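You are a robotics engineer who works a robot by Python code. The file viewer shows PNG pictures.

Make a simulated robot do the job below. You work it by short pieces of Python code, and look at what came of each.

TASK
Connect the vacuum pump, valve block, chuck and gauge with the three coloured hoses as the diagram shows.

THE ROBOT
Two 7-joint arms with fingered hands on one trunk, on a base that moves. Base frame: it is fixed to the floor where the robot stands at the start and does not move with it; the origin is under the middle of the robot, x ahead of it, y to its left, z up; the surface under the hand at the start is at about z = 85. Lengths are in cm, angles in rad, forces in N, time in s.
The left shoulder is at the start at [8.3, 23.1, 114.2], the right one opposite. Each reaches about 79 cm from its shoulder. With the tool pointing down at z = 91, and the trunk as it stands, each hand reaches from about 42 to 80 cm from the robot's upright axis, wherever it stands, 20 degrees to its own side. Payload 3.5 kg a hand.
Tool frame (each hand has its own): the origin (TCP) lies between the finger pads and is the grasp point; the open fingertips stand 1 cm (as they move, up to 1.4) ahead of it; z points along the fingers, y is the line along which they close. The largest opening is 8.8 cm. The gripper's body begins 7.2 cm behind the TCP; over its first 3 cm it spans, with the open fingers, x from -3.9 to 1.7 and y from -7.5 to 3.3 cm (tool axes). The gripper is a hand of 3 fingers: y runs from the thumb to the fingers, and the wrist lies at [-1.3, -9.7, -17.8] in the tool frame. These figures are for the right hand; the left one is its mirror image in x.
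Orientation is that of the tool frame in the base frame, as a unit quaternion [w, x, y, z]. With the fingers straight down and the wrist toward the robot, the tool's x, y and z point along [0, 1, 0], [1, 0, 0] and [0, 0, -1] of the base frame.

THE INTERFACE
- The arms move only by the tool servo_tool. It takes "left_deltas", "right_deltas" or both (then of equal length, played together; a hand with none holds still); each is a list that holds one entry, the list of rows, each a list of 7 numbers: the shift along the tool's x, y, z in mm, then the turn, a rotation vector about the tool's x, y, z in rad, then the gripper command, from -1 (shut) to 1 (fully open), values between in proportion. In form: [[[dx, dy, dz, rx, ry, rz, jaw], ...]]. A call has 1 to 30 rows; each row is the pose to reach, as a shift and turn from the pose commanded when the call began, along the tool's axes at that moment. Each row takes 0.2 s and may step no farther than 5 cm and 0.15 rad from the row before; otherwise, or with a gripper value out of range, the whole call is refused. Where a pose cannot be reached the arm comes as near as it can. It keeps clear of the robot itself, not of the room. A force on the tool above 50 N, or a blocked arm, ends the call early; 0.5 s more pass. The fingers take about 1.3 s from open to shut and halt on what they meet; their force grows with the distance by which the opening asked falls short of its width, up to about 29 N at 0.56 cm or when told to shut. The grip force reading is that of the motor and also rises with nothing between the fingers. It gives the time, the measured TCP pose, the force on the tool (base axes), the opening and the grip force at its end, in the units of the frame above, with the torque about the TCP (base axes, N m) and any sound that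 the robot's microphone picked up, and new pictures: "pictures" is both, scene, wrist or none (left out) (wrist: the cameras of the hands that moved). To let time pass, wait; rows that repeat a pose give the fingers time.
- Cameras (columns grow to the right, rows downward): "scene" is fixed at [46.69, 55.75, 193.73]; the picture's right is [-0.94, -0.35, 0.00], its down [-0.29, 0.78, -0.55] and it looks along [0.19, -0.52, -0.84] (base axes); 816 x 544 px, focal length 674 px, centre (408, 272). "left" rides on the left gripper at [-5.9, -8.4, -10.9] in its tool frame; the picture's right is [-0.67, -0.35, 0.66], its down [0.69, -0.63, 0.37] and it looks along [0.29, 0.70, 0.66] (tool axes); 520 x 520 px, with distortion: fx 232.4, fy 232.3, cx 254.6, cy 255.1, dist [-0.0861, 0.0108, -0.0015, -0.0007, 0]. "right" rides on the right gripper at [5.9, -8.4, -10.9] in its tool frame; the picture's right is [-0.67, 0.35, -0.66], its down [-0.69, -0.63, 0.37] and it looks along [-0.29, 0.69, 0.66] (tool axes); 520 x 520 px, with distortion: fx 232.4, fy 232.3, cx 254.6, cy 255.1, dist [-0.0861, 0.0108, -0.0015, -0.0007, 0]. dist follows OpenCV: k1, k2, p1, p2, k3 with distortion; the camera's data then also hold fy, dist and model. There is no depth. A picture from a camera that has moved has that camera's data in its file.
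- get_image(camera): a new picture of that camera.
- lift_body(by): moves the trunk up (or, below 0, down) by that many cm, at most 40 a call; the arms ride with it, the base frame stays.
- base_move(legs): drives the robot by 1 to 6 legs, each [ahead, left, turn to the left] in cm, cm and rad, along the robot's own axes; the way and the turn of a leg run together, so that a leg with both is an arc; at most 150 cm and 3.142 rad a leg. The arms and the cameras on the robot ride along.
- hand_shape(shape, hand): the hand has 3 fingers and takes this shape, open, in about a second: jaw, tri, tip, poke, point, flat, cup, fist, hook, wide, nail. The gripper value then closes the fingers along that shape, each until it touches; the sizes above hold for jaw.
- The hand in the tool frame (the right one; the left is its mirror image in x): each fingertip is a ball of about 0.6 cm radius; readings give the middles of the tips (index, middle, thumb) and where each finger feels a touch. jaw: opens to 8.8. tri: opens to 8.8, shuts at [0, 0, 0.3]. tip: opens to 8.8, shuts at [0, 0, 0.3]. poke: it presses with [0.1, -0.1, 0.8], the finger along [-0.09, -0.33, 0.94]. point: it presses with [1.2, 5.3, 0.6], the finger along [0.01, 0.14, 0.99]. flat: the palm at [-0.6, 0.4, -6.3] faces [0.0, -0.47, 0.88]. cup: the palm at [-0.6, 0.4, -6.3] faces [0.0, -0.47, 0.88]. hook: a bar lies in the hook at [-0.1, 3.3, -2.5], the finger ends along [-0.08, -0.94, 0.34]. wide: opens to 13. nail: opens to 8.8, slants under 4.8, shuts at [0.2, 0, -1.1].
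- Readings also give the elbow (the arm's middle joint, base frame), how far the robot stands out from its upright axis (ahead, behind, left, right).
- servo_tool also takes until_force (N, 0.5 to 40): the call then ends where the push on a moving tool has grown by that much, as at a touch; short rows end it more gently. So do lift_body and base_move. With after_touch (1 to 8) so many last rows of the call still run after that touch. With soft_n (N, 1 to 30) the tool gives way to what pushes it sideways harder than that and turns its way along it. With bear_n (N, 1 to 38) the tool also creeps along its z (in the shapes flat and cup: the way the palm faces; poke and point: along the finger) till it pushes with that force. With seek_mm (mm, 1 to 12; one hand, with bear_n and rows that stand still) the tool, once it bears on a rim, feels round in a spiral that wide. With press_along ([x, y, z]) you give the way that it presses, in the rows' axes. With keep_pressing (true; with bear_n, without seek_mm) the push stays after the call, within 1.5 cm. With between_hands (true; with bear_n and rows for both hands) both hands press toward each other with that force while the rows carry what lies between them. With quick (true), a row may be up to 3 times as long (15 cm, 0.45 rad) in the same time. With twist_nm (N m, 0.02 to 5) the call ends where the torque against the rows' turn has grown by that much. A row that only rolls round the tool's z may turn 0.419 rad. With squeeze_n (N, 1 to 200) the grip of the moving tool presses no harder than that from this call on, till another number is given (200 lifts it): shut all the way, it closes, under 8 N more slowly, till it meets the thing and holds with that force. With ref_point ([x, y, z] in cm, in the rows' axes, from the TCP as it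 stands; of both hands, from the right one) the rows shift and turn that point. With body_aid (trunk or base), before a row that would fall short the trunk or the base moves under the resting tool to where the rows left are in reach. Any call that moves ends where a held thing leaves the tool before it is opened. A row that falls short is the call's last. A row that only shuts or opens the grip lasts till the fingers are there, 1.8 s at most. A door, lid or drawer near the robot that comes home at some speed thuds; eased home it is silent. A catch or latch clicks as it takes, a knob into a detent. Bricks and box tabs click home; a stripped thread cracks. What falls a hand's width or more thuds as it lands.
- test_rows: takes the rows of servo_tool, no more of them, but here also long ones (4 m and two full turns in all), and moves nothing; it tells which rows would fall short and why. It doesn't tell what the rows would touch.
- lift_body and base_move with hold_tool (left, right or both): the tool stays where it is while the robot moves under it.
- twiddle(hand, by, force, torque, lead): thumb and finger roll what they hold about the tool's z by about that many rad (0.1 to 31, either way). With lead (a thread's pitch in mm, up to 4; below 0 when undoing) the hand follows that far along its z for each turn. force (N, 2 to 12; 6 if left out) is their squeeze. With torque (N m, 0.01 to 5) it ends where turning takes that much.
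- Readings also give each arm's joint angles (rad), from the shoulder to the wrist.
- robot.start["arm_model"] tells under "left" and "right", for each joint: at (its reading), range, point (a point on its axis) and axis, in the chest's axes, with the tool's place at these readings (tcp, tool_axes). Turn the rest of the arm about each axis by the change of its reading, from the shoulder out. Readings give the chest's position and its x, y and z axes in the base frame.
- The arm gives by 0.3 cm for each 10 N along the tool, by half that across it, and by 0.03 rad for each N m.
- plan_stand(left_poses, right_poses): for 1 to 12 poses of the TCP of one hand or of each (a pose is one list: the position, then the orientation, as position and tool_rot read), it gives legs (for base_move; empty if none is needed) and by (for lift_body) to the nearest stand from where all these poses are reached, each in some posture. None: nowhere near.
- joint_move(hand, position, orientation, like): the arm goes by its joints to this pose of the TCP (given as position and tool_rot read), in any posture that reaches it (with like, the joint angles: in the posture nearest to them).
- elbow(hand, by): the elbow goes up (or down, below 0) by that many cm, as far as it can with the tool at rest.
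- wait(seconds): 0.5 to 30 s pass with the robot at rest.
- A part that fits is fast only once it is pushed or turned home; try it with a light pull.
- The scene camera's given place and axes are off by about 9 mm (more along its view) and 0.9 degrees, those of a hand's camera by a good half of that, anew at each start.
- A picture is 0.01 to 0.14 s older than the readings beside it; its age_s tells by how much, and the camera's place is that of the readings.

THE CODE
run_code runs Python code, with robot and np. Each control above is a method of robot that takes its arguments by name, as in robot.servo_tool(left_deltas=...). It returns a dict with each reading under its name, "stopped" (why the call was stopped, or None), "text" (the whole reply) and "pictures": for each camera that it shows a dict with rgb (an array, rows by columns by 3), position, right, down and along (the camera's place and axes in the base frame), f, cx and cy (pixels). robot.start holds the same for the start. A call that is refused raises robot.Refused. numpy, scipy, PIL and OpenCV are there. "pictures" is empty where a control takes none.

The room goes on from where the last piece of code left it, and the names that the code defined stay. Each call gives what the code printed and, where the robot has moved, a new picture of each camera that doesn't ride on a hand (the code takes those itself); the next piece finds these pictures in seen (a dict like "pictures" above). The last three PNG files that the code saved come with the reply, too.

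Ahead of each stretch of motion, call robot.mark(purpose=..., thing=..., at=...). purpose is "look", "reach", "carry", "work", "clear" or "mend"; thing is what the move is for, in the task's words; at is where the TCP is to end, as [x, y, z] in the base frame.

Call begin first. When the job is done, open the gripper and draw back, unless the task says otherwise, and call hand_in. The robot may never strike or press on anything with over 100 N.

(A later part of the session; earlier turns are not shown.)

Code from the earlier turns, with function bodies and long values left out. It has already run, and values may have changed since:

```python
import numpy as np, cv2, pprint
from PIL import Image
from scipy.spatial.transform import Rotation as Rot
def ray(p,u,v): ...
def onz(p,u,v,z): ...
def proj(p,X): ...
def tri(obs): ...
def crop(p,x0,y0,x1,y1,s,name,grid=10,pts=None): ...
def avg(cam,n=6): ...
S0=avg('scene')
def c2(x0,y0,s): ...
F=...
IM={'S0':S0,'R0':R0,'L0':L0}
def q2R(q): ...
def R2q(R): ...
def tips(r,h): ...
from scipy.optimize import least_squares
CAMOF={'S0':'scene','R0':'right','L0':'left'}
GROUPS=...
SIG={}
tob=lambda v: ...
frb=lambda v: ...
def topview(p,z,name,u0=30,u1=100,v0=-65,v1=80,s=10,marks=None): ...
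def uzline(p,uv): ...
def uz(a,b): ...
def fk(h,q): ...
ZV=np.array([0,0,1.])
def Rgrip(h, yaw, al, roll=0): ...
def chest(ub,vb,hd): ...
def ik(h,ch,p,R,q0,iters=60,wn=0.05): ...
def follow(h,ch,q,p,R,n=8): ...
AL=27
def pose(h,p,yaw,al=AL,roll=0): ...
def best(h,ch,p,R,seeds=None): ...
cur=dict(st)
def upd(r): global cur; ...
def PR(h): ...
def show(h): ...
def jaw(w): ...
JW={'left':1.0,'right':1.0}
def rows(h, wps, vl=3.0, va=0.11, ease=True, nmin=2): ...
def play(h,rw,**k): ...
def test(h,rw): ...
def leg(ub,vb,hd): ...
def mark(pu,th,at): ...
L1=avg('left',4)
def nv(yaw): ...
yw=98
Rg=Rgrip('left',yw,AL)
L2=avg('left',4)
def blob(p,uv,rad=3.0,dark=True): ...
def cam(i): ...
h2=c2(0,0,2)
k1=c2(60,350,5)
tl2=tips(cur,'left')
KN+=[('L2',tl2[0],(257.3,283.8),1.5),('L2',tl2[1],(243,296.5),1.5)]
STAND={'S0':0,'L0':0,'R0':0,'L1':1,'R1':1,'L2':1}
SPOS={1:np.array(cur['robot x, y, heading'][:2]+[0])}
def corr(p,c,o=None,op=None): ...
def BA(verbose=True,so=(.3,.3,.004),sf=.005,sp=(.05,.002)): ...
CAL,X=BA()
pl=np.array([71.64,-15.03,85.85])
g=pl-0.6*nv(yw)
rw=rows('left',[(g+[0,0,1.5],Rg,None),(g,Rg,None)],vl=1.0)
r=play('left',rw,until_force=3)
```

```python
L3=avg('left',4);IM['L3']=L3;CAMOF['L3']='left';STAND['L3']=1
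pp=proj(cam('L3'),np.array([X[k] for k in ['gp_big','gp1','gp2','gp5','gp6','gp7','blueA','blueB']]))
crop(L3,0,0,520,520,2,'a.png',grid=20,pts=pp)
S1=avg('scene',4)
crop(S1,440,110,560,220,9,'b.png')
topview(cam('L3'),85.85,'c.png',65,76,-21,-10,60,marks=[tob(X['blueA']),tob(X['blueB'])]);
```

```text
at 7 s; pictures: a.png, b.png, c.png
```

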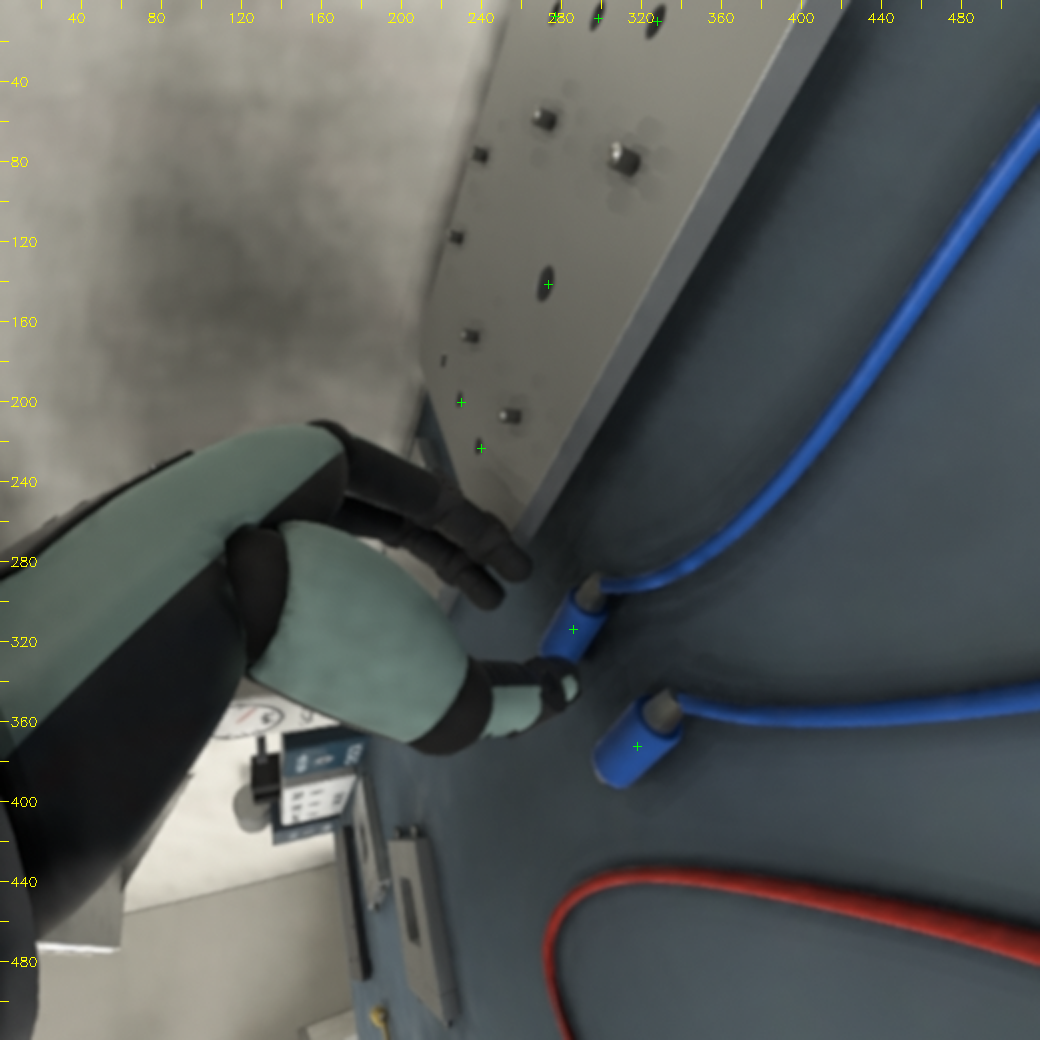

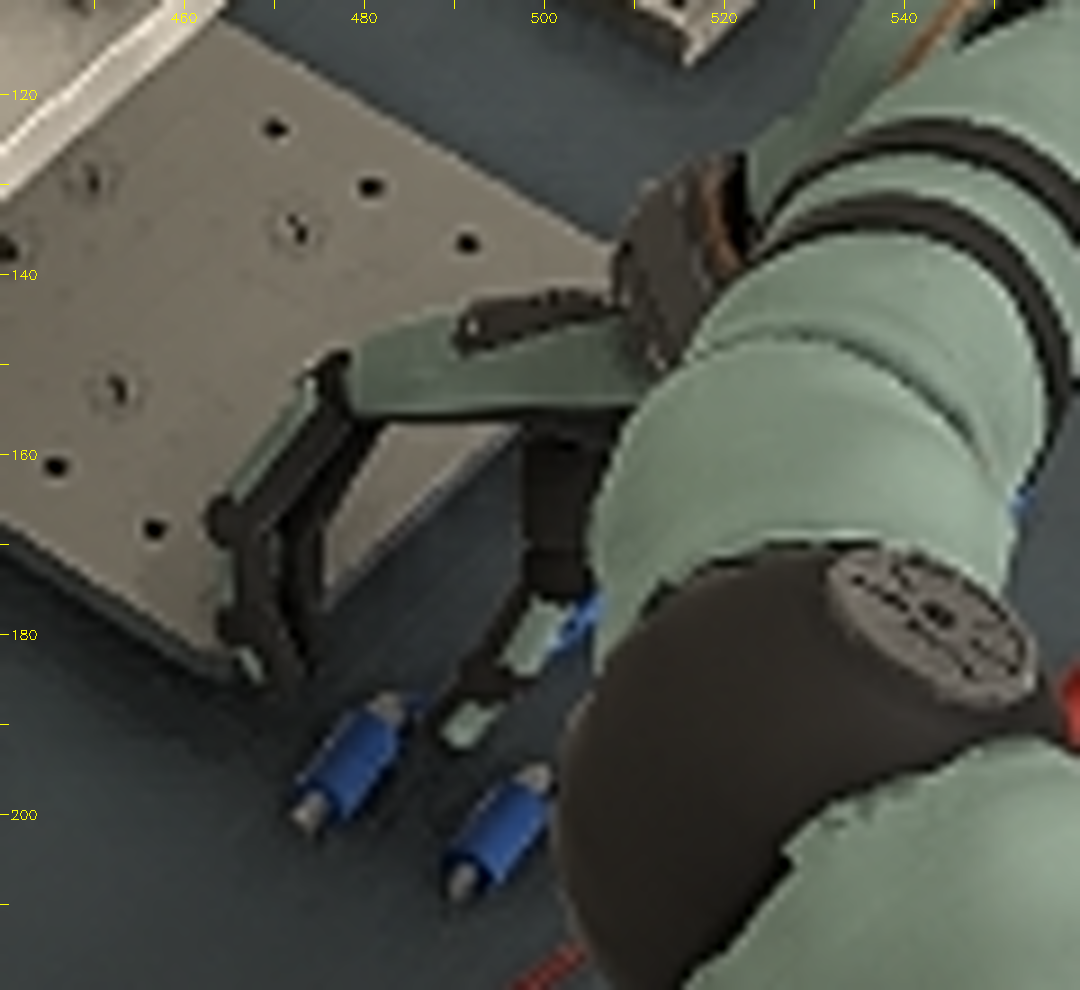

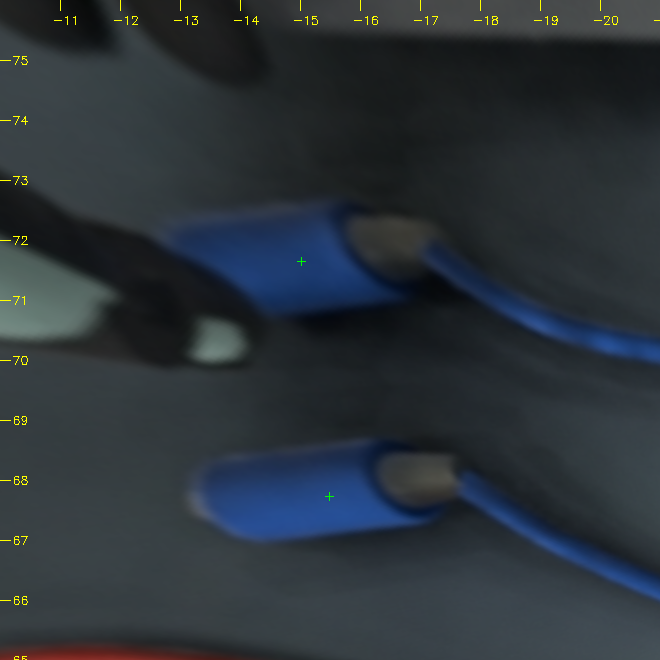

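```python
pl=np.array([67.75,-15.45,85.85]);g=pl-0.6*nv(yw);g[2]=86.1
mark('reach','blue hose',g)
rw=rows('left',[([70.5,-15.75,88.3],Rg,None),(g+[0.15,0,2.1],Rg,None),(g+[0,0,1.2],Rg,None),(g,Rg,None)],vl=1.0)
r=play('left',rw,until_force=4);print(cur['left_fingertips'],r.get('left_touch'))
L4=avg('left',3)
crop(corr(L4,CAL['left']),200,240,360,400,6,'a.png',pts=proj(corr(L4,CAL['left']),np.vstack([tips(cur,'left'),frb(pl)])));
```

```text
left t 10.2 stop stopped in row 8 (left hand): the force on the tool changed by as much as was asked; the commanded pose now lies on the row's line, as far along as the tool got | tcp [ 67.914 -16.061  86.33 ] F [-0.156 -0.16  -0.2  ] open 2.53 grip 0.0
   q [1.82, 0.195, -1.698, 1.239, 1.785, -2.019, 2.21] elbow [ 52.8   1.9 113.4] stand [ 14.3 -10.4] -5.0 chest z 112.08
[[-0.51, 1.9, 0.25], [0.87, 1.95, 0.49], [0.03, -2.05, 0.33]] None
at 10 s; pictures: scene, a.png
```

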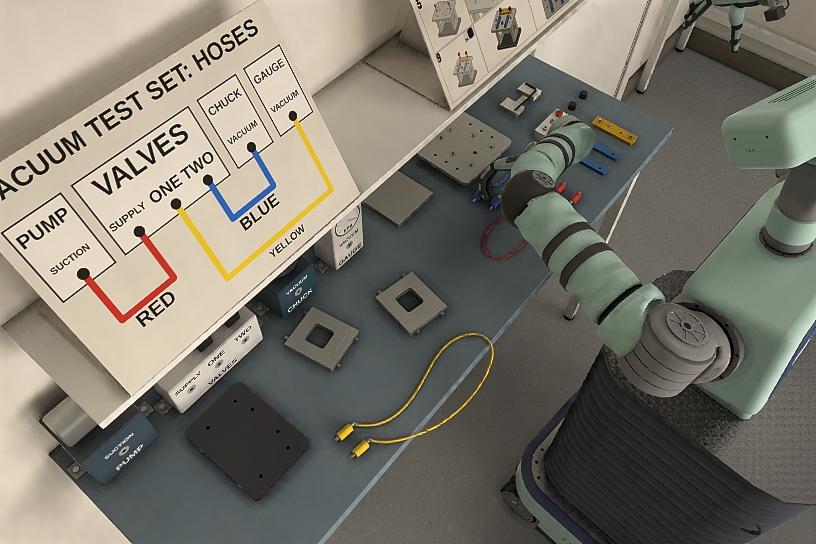

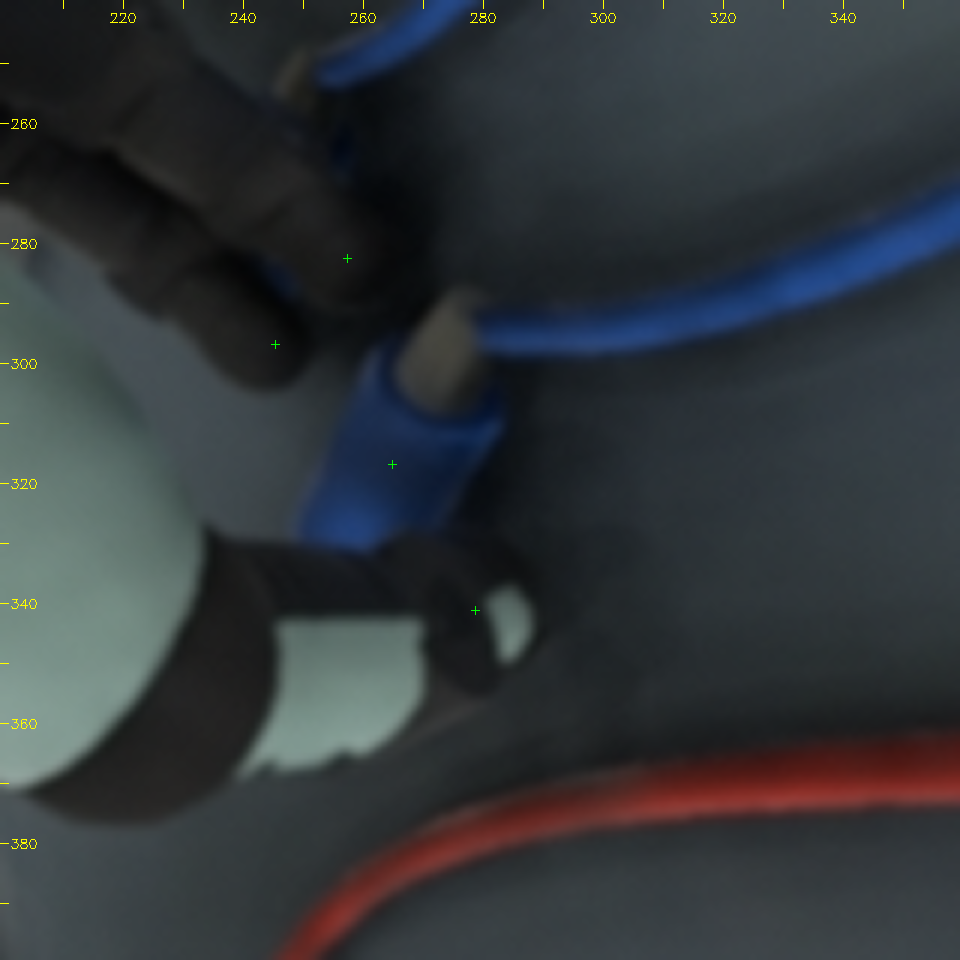

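```python
r=play('left',[[0,0,0,0,0,0,-1]]);print(cur['left_fingertips'],r.get('left_touch'))
L4=avg('left',3)
crop(corr(L4,CAL['left']),200,240,360,400,6,'a.png',pts=proj(corr(L4,CAL['left']),np.vstack([tips(cur,'left'),frb(pl)])));
```

```text
left t 11.7 stop None | tcp [ 67.897 -16.194  86.45 ] F [1.381 0.902 5.2  ] open 0.54 grip 29.3
   q [1.822, 0.194, -1.696, 1.232, 1.785, -2.019, 2.204] elbow [ 52.9   1.8 113.3] stand [ 14.3 -10.4] -5.0 chest z 112.09
[[-0.52, 1.02, 0.27], [1.16, 0.83, 0.3], [0.03, -0.89, 0.22]] [[-0.6, 0.55, 0.4], [0.85, 0.67, 0.94], [0.04, -0.56, 0.37]]
at 12 s; pictures: scene, a.png
```

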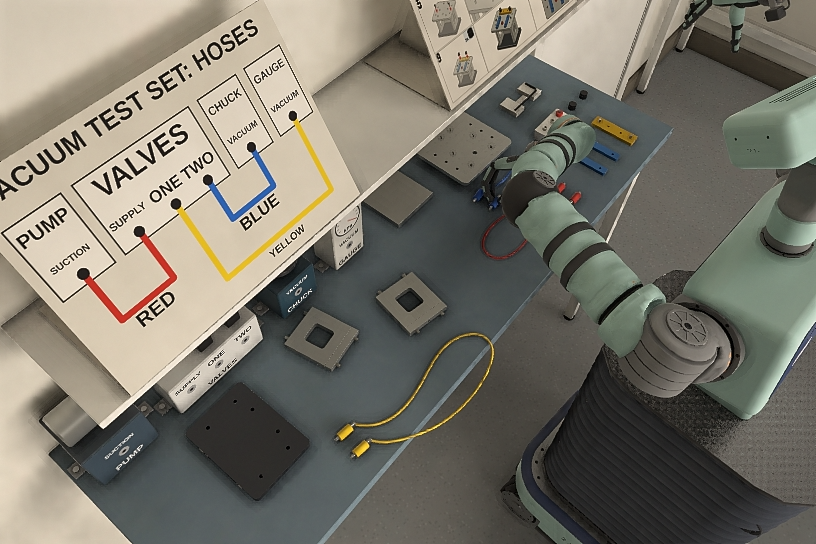

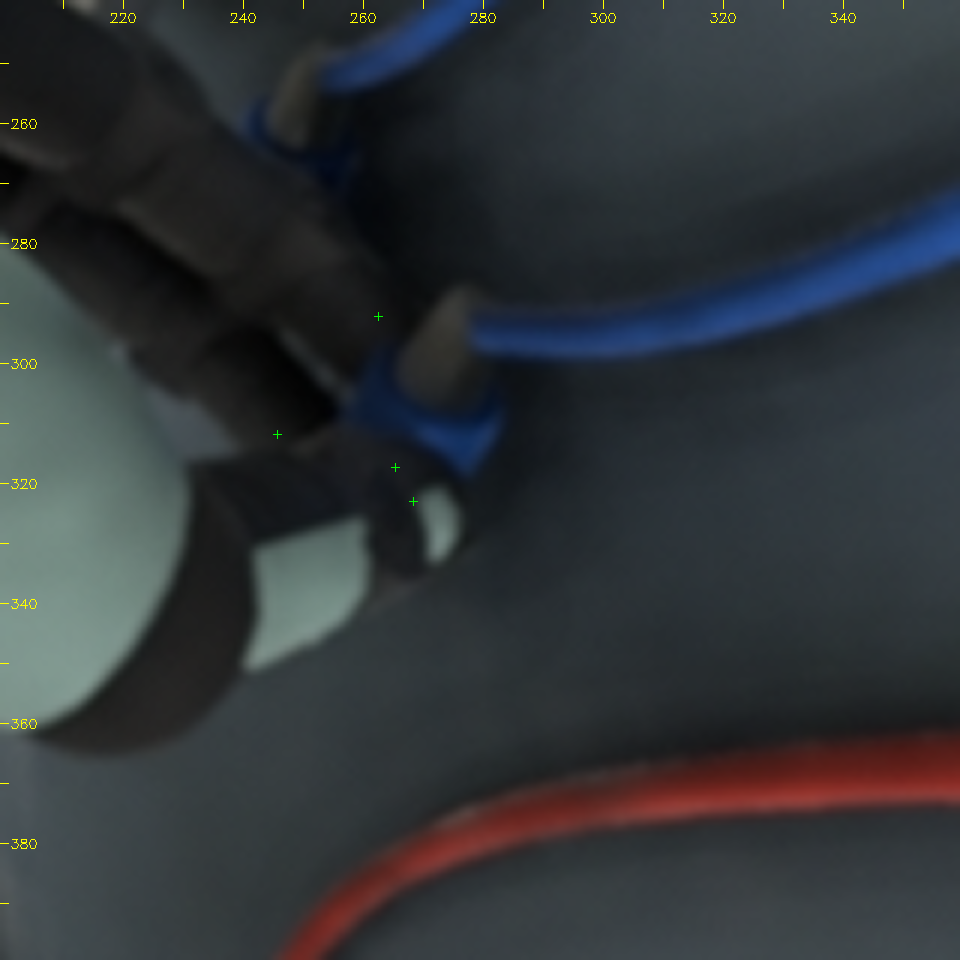

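```python
mark('carry','blue hose',[79.6,40.8,89.6])
p0=tob(PR('left')[0])
r=play('left',rows('left',[(p0+[-0.3,0.3,4],None,None)],vl=1.2));print(cur['left_fingertips'],r.get('left_touch'))
L5=avg('left',3);S2=avg('scene',4)
crop(corr(L5,CAL['left']),200,240,360,400,6,'a.png',pts=proj(corr(L5,CAL['left']),tips(cur,'left')));
crop(S2,440,130,560,240,9,'b.png');
```

```text
left t 12.9 stop stopped in row 4 (left hand): the held thing left the tool; the commanded pose is now the measured one | tcp [ 67.764 -15.902  87.44 ] F [0.502 0.385 0.2  ] open 0.0 grip 28.0
   q [1.843, 0.211, -1.693, 1.262, 1.813, -2.035, 2.218] elbow [ 53.1   2.2 114.4] stand [ 14.3 -10.4] -5.0 chest z 112.08
[[-0.59, 0.39, 0.47], [0.86, 0.35, 0.35], [0.12, -0.01, 0.23]] None
at 13 s; pictures: scene, a.png, b.png
```

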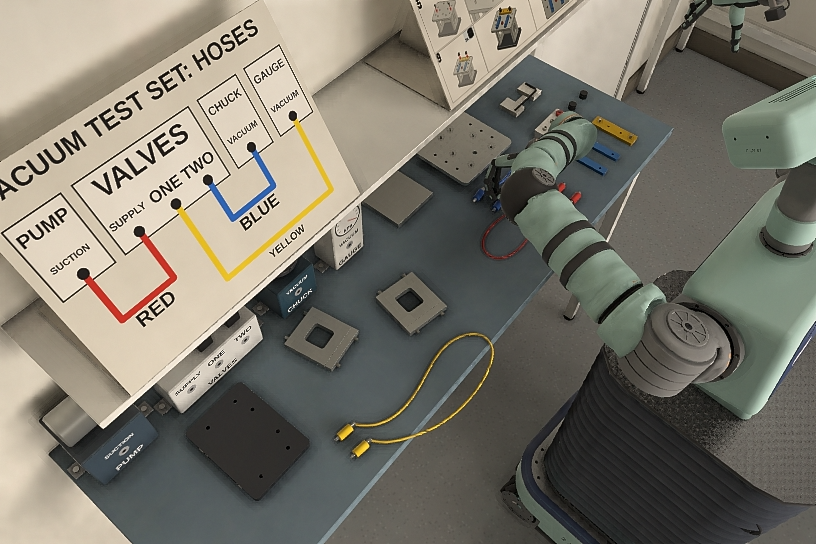

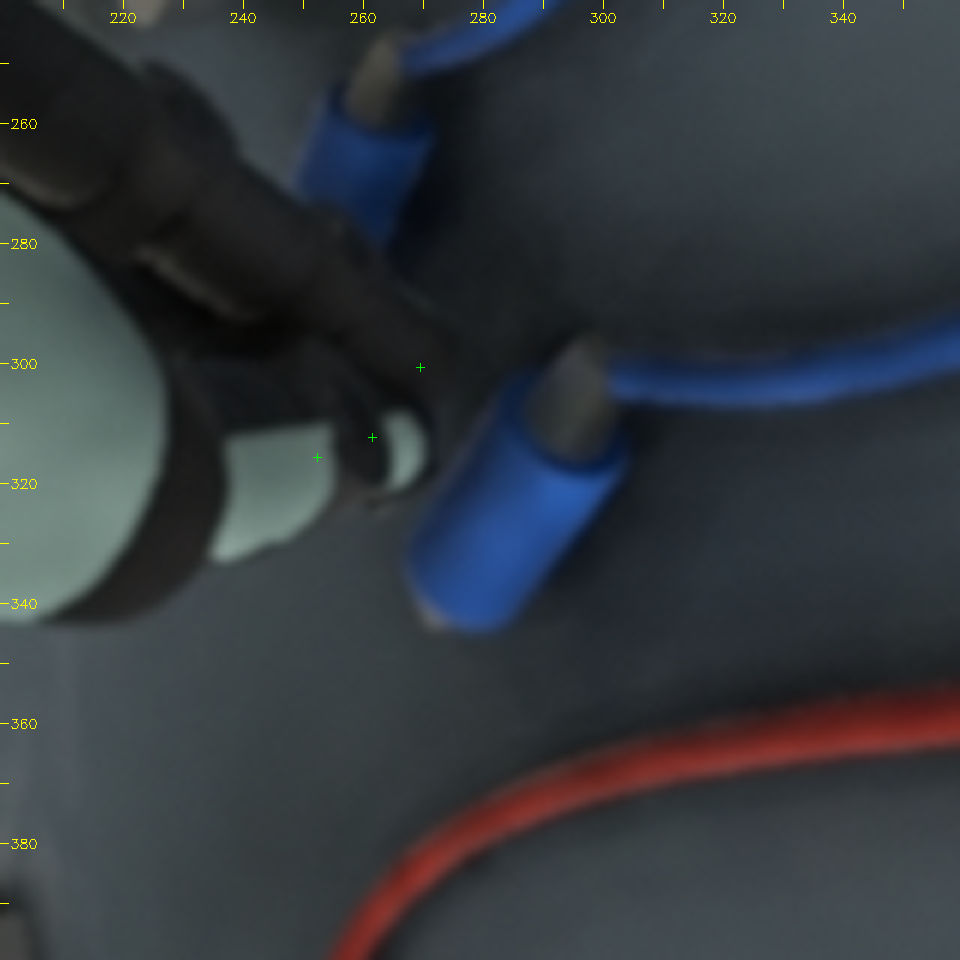

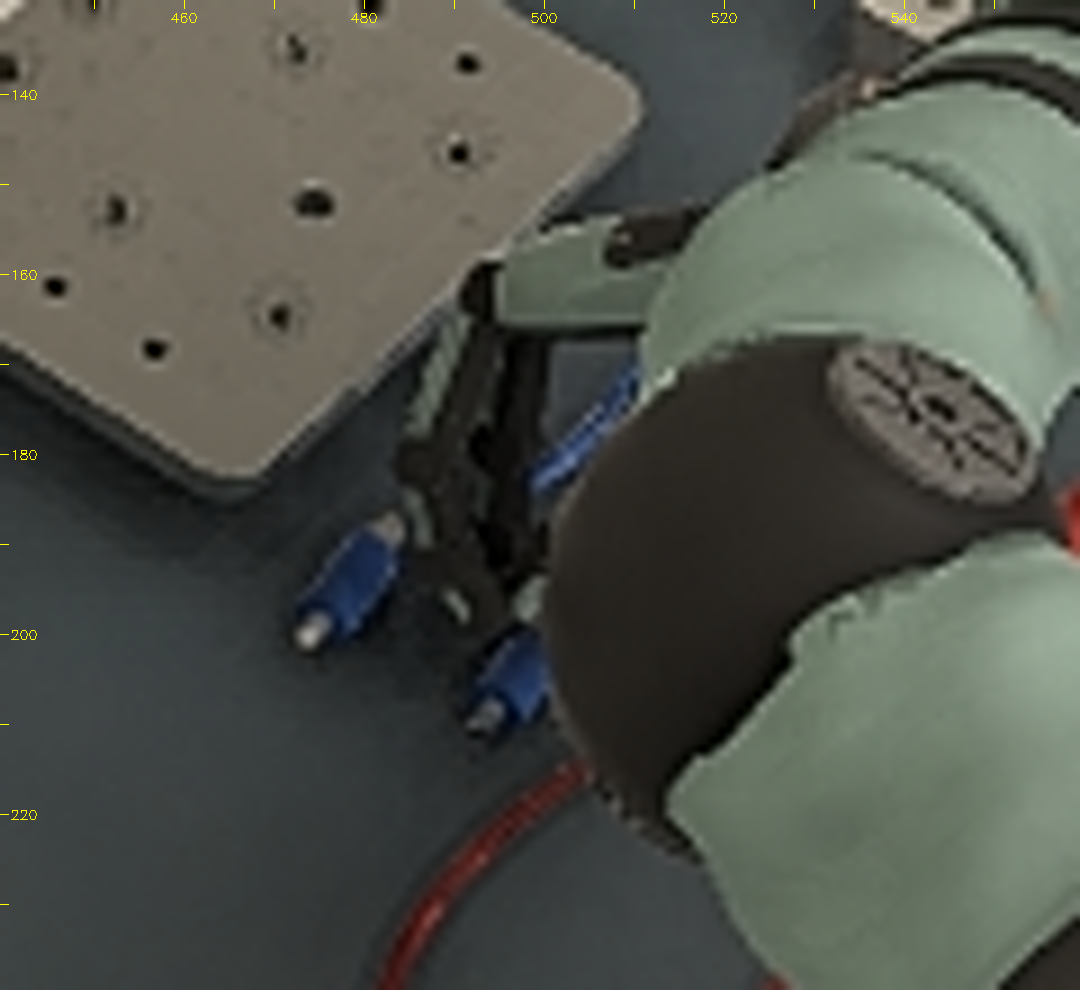

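```python
from scipy.ndimage import map_coordinates
from scipy.spatial import ConvexHull
def chroma(p,col):
    a=p['rgb'].astype(np.float32);R_,G_,B_=a[...,0],a[...,1],a[...,2]
    if col=='blue': c=(B_-(R_*0.6+G_*0.4))
    elif col=='red': c=(R_-(G_+B_)/2)
    else: c=((R_+G_)/2-B_)
    return c/(a.sum(2)/3+25)
def axis(yaw,pit=0): return frb([np.cos(np.radians(yaw))*np.cos(np.radians(pit)),np.sin(np.radians(yaw))*np.cos(np.radians(pit)),np.sin(np.radians(pit))])
def cylpts(c,n,r,a,b,m=36):
    e1=np.cross(n,ZV);e1/=np.linalg.norm(e1);e2=np.cross(n,e1);t=np.linspace(0,2*np.pi,m,endpoint=False)
    ring=r*(np.outer(np.cos(t),e1)+np.outer(np.sin(t),e2))
    return np.vstack([c+n*a+ring,c+n*b+ring])
def outline(p,c,n,r,a,b):
    uv=proj(p,cylpts(c,n,r,a,b));return uv[ConvexHull(uv).vertices]
def samples(poly,step=1.5):
    P_=[];N_=[]
    for i in range(len(poly)):
        a,b=poly[i],poly[(i+1)%len(poly)];L=np.linalg.norm(b-a);d=(b-a)/L;k=max(1,int(round(L/step)))
        if L<step*0.3 and i%2: continue
        for s in (np.arange(k)+.5)/k: P_.append(a+(b-a)*s);N_.append([d[1],-d[0]])
    return np.array(P_),np.array(N_)
def sdist(poly,Q):
    a=poly;b=np.roll(poly,-1,0);d=b-a;d/=np.linalg.norm(d,axis=1)[:,None]+1e-9;N=np.c_[d[:,1],-d[:,0]]
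    return ((Q[:,None,:]-a[None])*N[None]).sum(2).max(1)
def edges(cm,poly,w=3.0,thr=0.15):
    P_,N_=samples(poly);t=np.arange(-w-1.5,w+1.51,.25)
    Q=P_[:,None,:]+t[None,:,None]*N_[:,None,:]
    v=map_coordinates(cm,[Q[...,1],Q[...,0]],order=1);E=[]
    for i in range(len(P_)):
        hi=v[i,:len(t)//2].max();lo=v[i,len(t)//2:].min()
        if hi-lo<thr or lo>0.55*hi: continue
        k0=np.argmax(v[i,:len(t)//2]);mid=(hi+lo)/2
        for k in range(k0,len(t)-1):
            if v[i,k]>=mid>v[i,k+1]:
                E.append(P_[i]+N_[i]*(t[k]+.25*(v[i,k]-mid)/(v[i,k]-v[i,k+1])));break
    return np.array(E).reshape(-1,2)
PRAD,PLEN=0.75,2.6
def fitplug(views,col,c,yaw,pit=0,free='uvy',r=None,L=None,ws=(4,3,2,1.5),masks=None,verbose=True):
    x=dict(u=c[0],v=c[1],z=c[2],y=yaw,p=pit,r=r or PRAD,L=L or PLEN);cms=[chroma(p,col) for p in views]
    def polys(x): return [outline(p,frb([x['u'],x['v'],x['z']]),axis(x['y'],x['p']),x['r'],-x['L']/2,x['L']/2) for p in views]
    for w in ws:
        Es=[edges(cm,po,w) for cm,po in zip(cms,polys(x))]
        if masks: Es=[E[m(E)] if m and len(E) else E for E,m in zip(Es,masks)]
        def res(a):
            y={**x,**dict(zip(free,a))};return np.concatenate([sdist(po,E) for po,E in zip(polys(y),Es) if len(E)])
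        s=least_squares(res,[x[k] for k in free],loss='cauchy',f_scale=0.4,diff_step=None,x_scale=[10 if k in 'yp' else .2 for k in free])
        x.update(zip(free,s.x))
    if verbose: print({k:round(float(v),2) for k,v in x.items()},'n',[len(E) for E in Es],'med',np.median(np.abs(s.fun)).round(2))
    return x,Es
def drawplug(p,x,s=8,half=40,E=None,extra=None):
    c=frb([x['u'],x['v'],x['z']]);n=axis(x['y'],x['p']);u,v=proj(p,c)[0]
    x0=int(np.clip(u-half,0,p['rgb'].shape[1]-2*half));y0=int(np.clip(v-half,0,p['rgb'].shape[0]-2*half))
    im=crop(p,x0,y0,x0+2*half,y0+2*half,s,None,pts=extra);im=np.clip(255*(im/255.)**0.7,0,255).astype(np.uint8)
    for r,a,b,colr in [(x['r'],-x['L']/2,x['L']/2,(0,255,0)),(0.3,x['L']/2,x['L']/2+0.9,(255,0,255)),(0.4,-x['L']/2-1.0,-x['L']/2,(0,255,255))]:
        po=(outline(p,c,n,r,a,b)-[x0,y0]+.5)*s;cv2.polylines(im,[(po*16).astype(np.int32)],True,colr,1,cv2.LINE_AA,4)
    if E is not None:
        for e in (E-[x0,y0]+.5)*s: cv2.circle(im,(int(e[0]),int(e[1])),1,(255,128,0),-1)
    return im
for k in ['gp_big','gp1','gp2','gp5']:
    b=blob(L3,proj(cam('L3'),X[k])[0],{'gp_big':11,'gp5':10}.get(k,5))
    if b: F[k]['L3']=b
for k in ['blueA','blueB']: SIG[k]=2
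CAL,X=BA()
V=[cam('L2'),cam('L3'),cam('L1'),cam('R0'),cam('R1'),cam('S0')]
xB,Es=fitplug(V,'blue',[67.75,-15.45,85.8],98,free='uvzyrL')
fitplug(V[:2],'blue',[67.75,-15.45,85.8],98,free='uvzyrL')
xn,En=fitplug([corr(L5,CAL['left'])],'blue',[67.4,-15.45,xB['z']],98,free='uvyrL',ws=(6,4,3,2))
Image.fromarray(np.vstack([np.hstack([drawplug(V[i],xB,6,E=Es[i]) for i in (0,1,2)]),np.hstack([drawplug(V[3],xB,12,20,E=Es[3]),drawplug(V[5],xB,12,20,E=Es[5]),drawplug(corr(L5,CAL['left']),xn,6,E=En[0])])])).save('a.png')
```

```text
cost 42.820833797008675 {'scene': array([ 0.013, -0.159,  0.779,  0.014,  0.02 , -0.006, -0.   ]), 'left': array([-0.056, -0.196,  1.263,  0.017,  0.009,  0.006,  0.001]), 'right': array([-0.368, -0.01 , -0.307,  0.007, -0.006, -0.001, -0.002])} {1: array([ 0.012, -0.032, -0.   ])}
  res L0 f1c [-1.163 -0.83 ]
  res L0 known [-2.648 -0.497]
  res L0 known [-1.985 -0.857]
  res L0 known [-3.199 -1.978]
  res R0 known [-0.623 -1.319]
  res L2 known [1.723 1.224]
{'u': 67.78, 'v': -15.36, 'z': 85.66, 'y': 96.7, 'p': 0.0, 'r': 0.71, 'L': 2.44} n [67, 74, 49, 41, 53, 41] med 0.34
{'u': 67.67, 'v': -16.17, 'z': 86.36, 'y': 97.09, 'p': 0.0, 'r': 0.64, 'L': 2.27} n [65, 73] med 0.23
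{'u': 67.0, 'v': -15.21, 'z': 85.66, 'y': 93.35, 'p': 0.0, 'r': 0.7, 'L': 2.56} n [65] med 0.19
at 13 s; pictures: a.png
```

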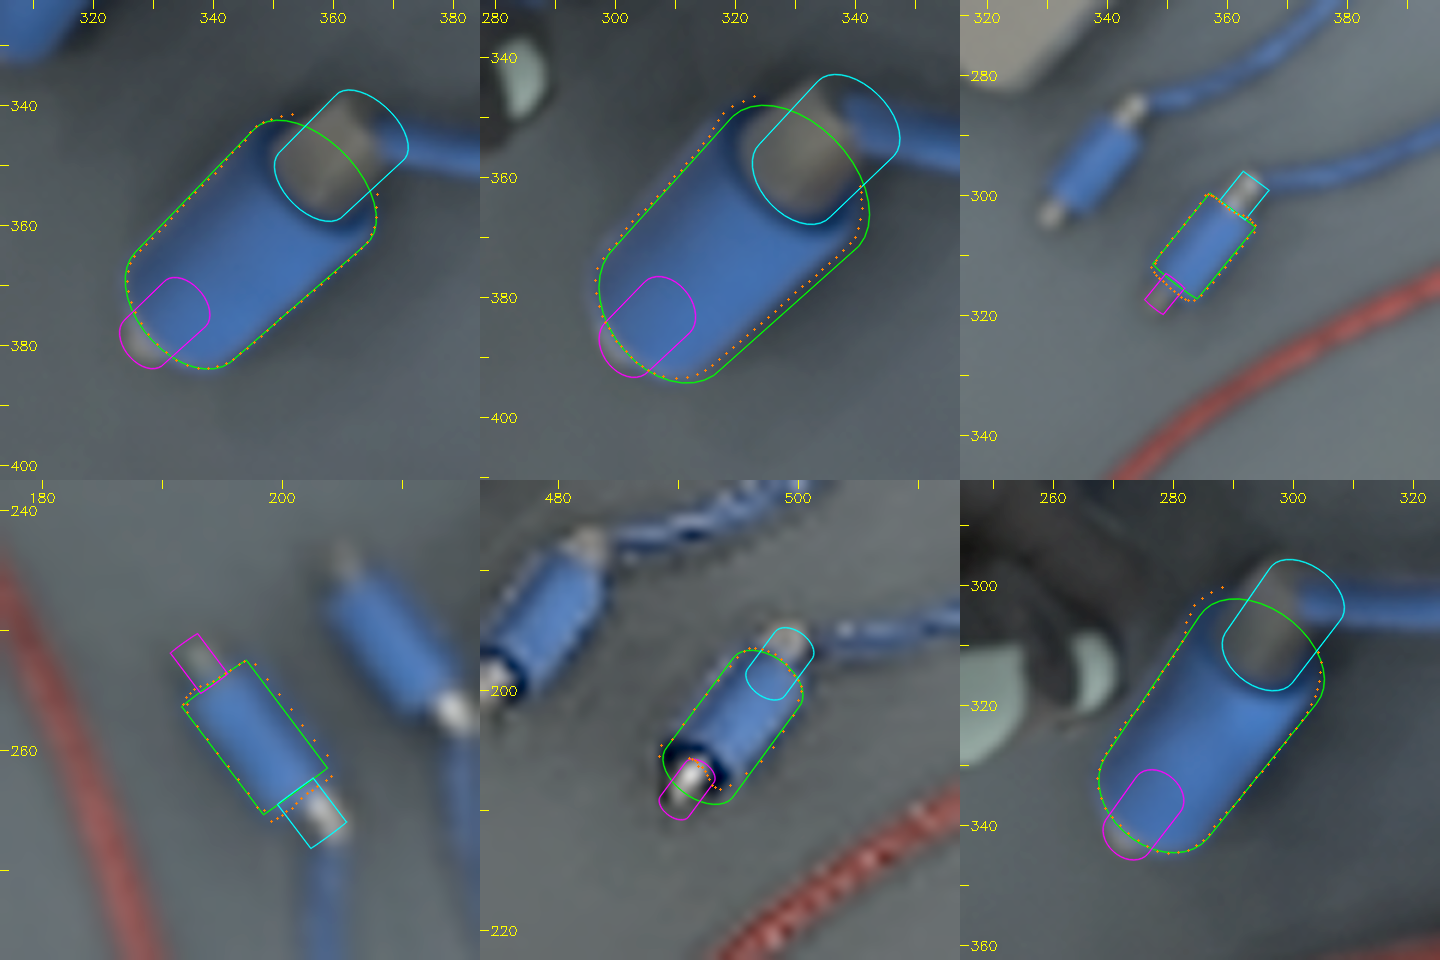

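```python
PRAD,PLEN=0.70,2.55
pl=np.array([67.0,-15.21,85.7]);yw=94;Rg=Rgrip('left',yw,AL)
mark('mend','blue hose',pl)
r=play('left',rows('left',[([67.1,-15.7,89.0],Rg,None)],vl=1.2))
r=upd(robot.hand_shape(shape='nail',hand='left'));JW['left']=1.0;show('left');print(cur['left_fingertips'])
rw=rows('left',[([67.05,-15.5,88.2],Rg,jaw(2.5))],nmin=5)
r=play('left',rw);print(cur['left_fingertips'],r.get('left_touch'))
L6=avg('left',3);S2=avg('scene',4);R2=avg('right',4)
crop(corr(L6,CAL['left']),140,200,360,400,5,'a.png',pts=proj(corr(L6,CAL['left']),tips(cur,'left')));
crop(S2,440,130,560,240,9,'b.png');
crop(R2,0,40,160,200,6,'c.png');
```

```text
left t 15.0 stop None | tcp [ 66.938 -15.839  89.13 ] F [-0.534 -0.291 -0.7  ] open 0.0 grip 28.6
   q [1.876, 0.265, -1.682, 1.374, 1.817, -2.042, 2.217] elbow [ 53.5   3.3 115.9] stand [ 14.3 -10.4] -5.0 chest z 112.09
left t 16.2 stop None | tcp [ 66.95  -15.845  89.12 ] F [-0.665  0.087 -0.1  ] open 7.99 grip 0.1
   q [1.876, 0.264, -1.682, 1.372, 1.817, -2.042, 2.217] elbow [ 53.5   3.3 115.9] stand [ 14.3 -10.4] -5.0 chest z 112.09
[[-0.12, 4.61, 0.3], [0.82, -0.51, -3.72], [0.0, -4.68, 0.19]]
left t 17.9 stop None | tcp [ 67.112 -15.334  88.18 ] F [-0.135  0.694  0.5  ] open 3.25 grip 0.0
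   q [1.859, 0.272, -1.689, 1.388, 1.782, -2.021, 2.217] elbow [ 53.7   3.8 115.4] stand [ 14.3 -10.4] -5.0 chest z 112.09
[[-0.1, 2.0, -1.0], [0.77, -0.27, -3.93], [-0.07, -2.24, -1.14]] None
at 18 s; pictures: scene, a.png, b.png, c.png
```

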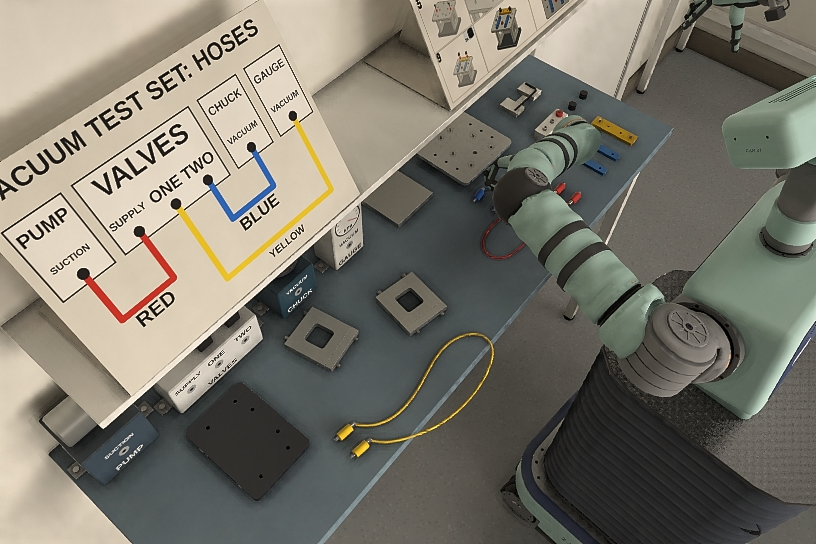

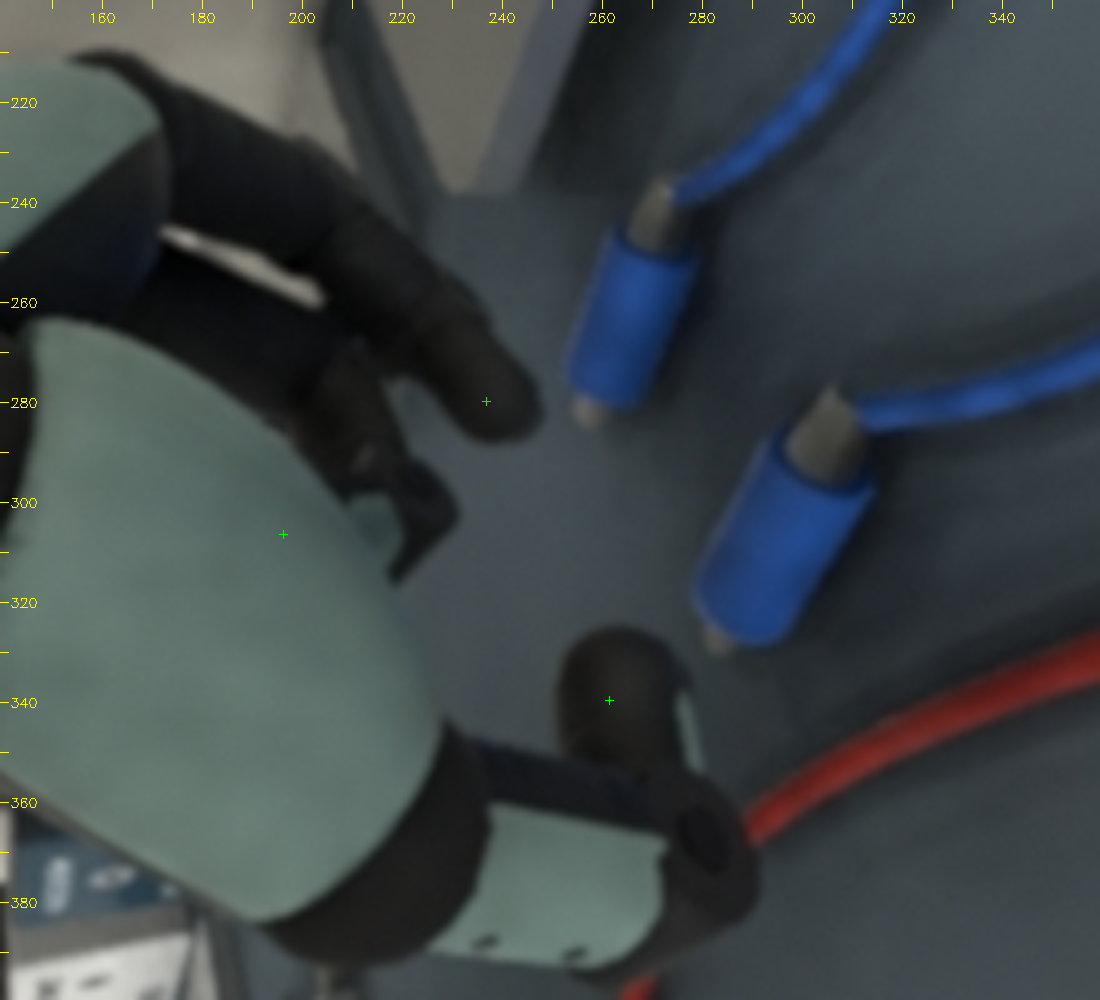

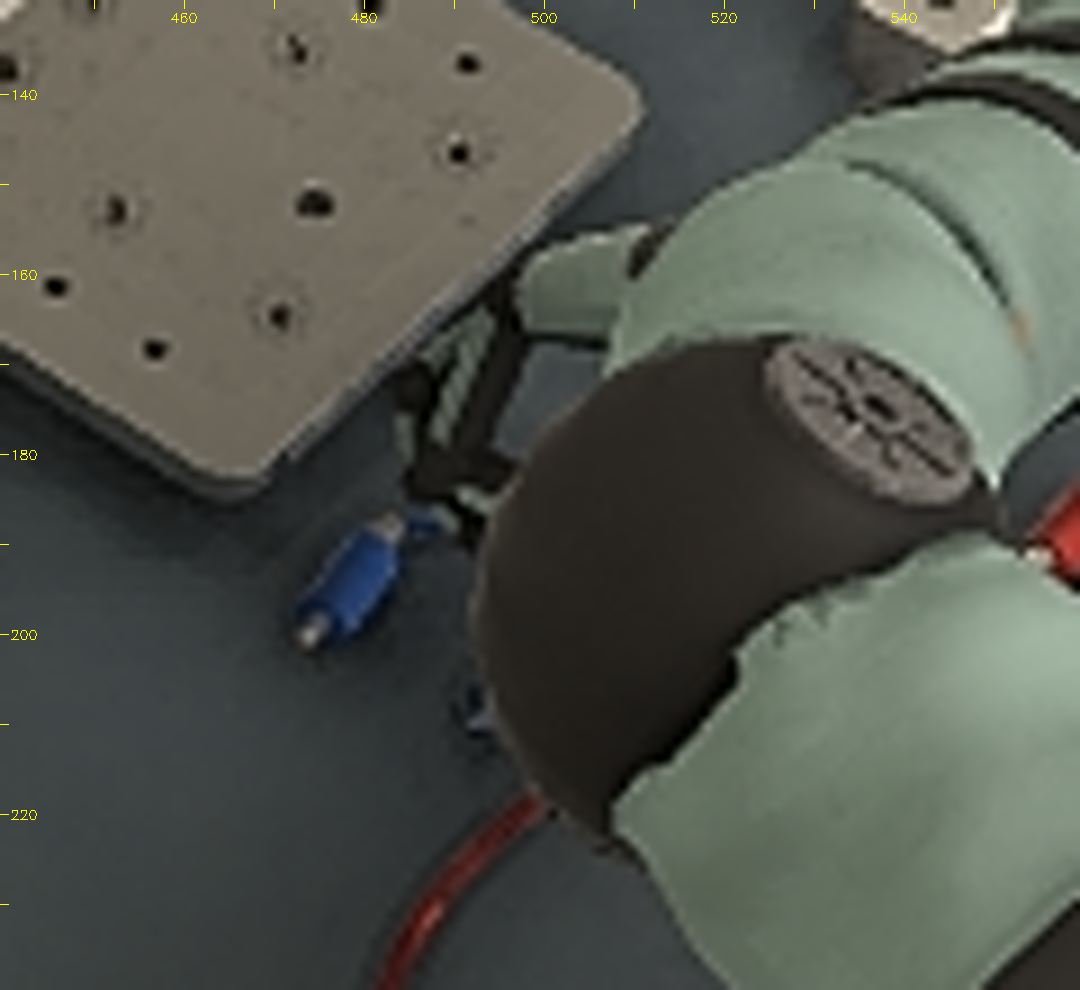

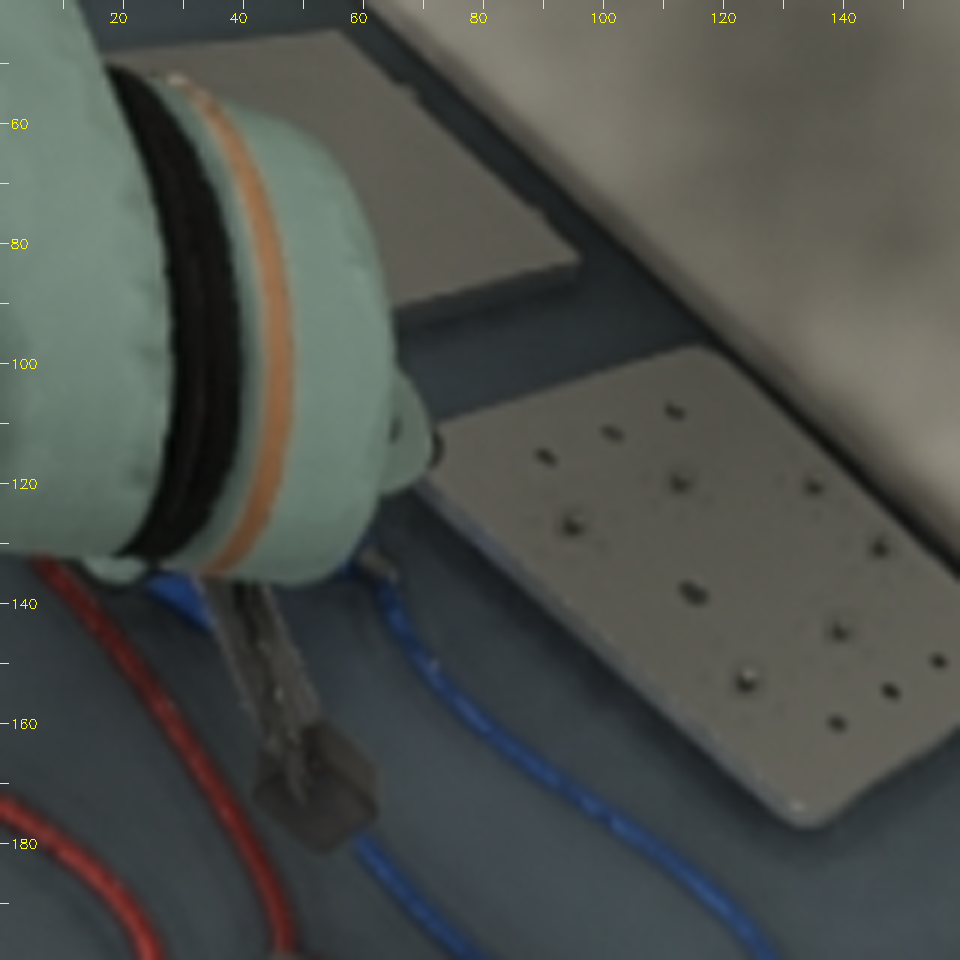

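```python
c6=corr(L6,CAL['left'])
xn,En=fitplug([c6],'blue',[67.0,-15.2,85.7],94,free='uvy')
topview(c6,85.25,'a.png',61,74,-22,-9,50)
PINCH={'left':np.array([-0.09,-0.12,-1.07]),'right':np.array([0.09,-0.12,-1.07])}
def tcp_for(h,pb,R): return np.array(pb)-tob(R@PINCH[h])
pl=np.array([xn['u'],xn['v'],85.7]);yw=xn['y'];Rg=Rgrip('left',yw,AL)
pin=pl-0.3*nv(yw)+[0.12,0,0]
g1=tcp_for('left',[pin[0],pin[1],87.2],Rg);g2=tcp_for('left',[pin[0],pin[1],85.2],Rg);print(g1,g2)
rw=rows('left',[(g1,Rg,jaw(1.8)),(g2,Rg,None)],vl=0.6)
r=play('left',rw,until_force=3);print(cur['left_fingertips'],r.get('left_touch'),tob(tips(cur,'left')))
L7=avg('left',3)
crop(corr(L7,CAL['left']),180,240,340,400,6,'b.png',pts=proj(corr(L7,CAL['left']),np.vstack([tips(cur,'left'),frb(pl)])));
```

```text
{'u': 66.88, 'v': -15.62, 'z': 85.7, 'y': 94.67, 'p': 0.0, 'r': 0.7, 'L': 2.55} n [69] med 0.15
[ 67.097 -15.35   86.287] [ 67.097 -15.35   84.287]
left t 20.4 stop stopped in row 9 (left hand): the force on the tool changed by as much as was asked; the commanded pose now lies on the row's line, as far along as the tool got | tcp [ 67.177 -15.184  84.93 ] F [ 0.324 -0.629 -0.2  ] open 1.89 grip 0.0
   q [1.798, 0.227, -1.717, 1.326, 1.726, -1.986, 2.217] elbow [ 53.5   3.3 112.8] stand [ 14.3 -10.4] -5.0 chest z 112.08
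[[-0.16, 1.56, -1.19], [0.82, -0.3, -4.02], [-0.19, -1.55, -1.21]] None [[ 68.788 -15.733  85.919]
 [ 66.965 -16.305  88.883]
 [ 65.692 -16.033  85.919]]
at 20 s; pictures: scene, a.png, b.png
```

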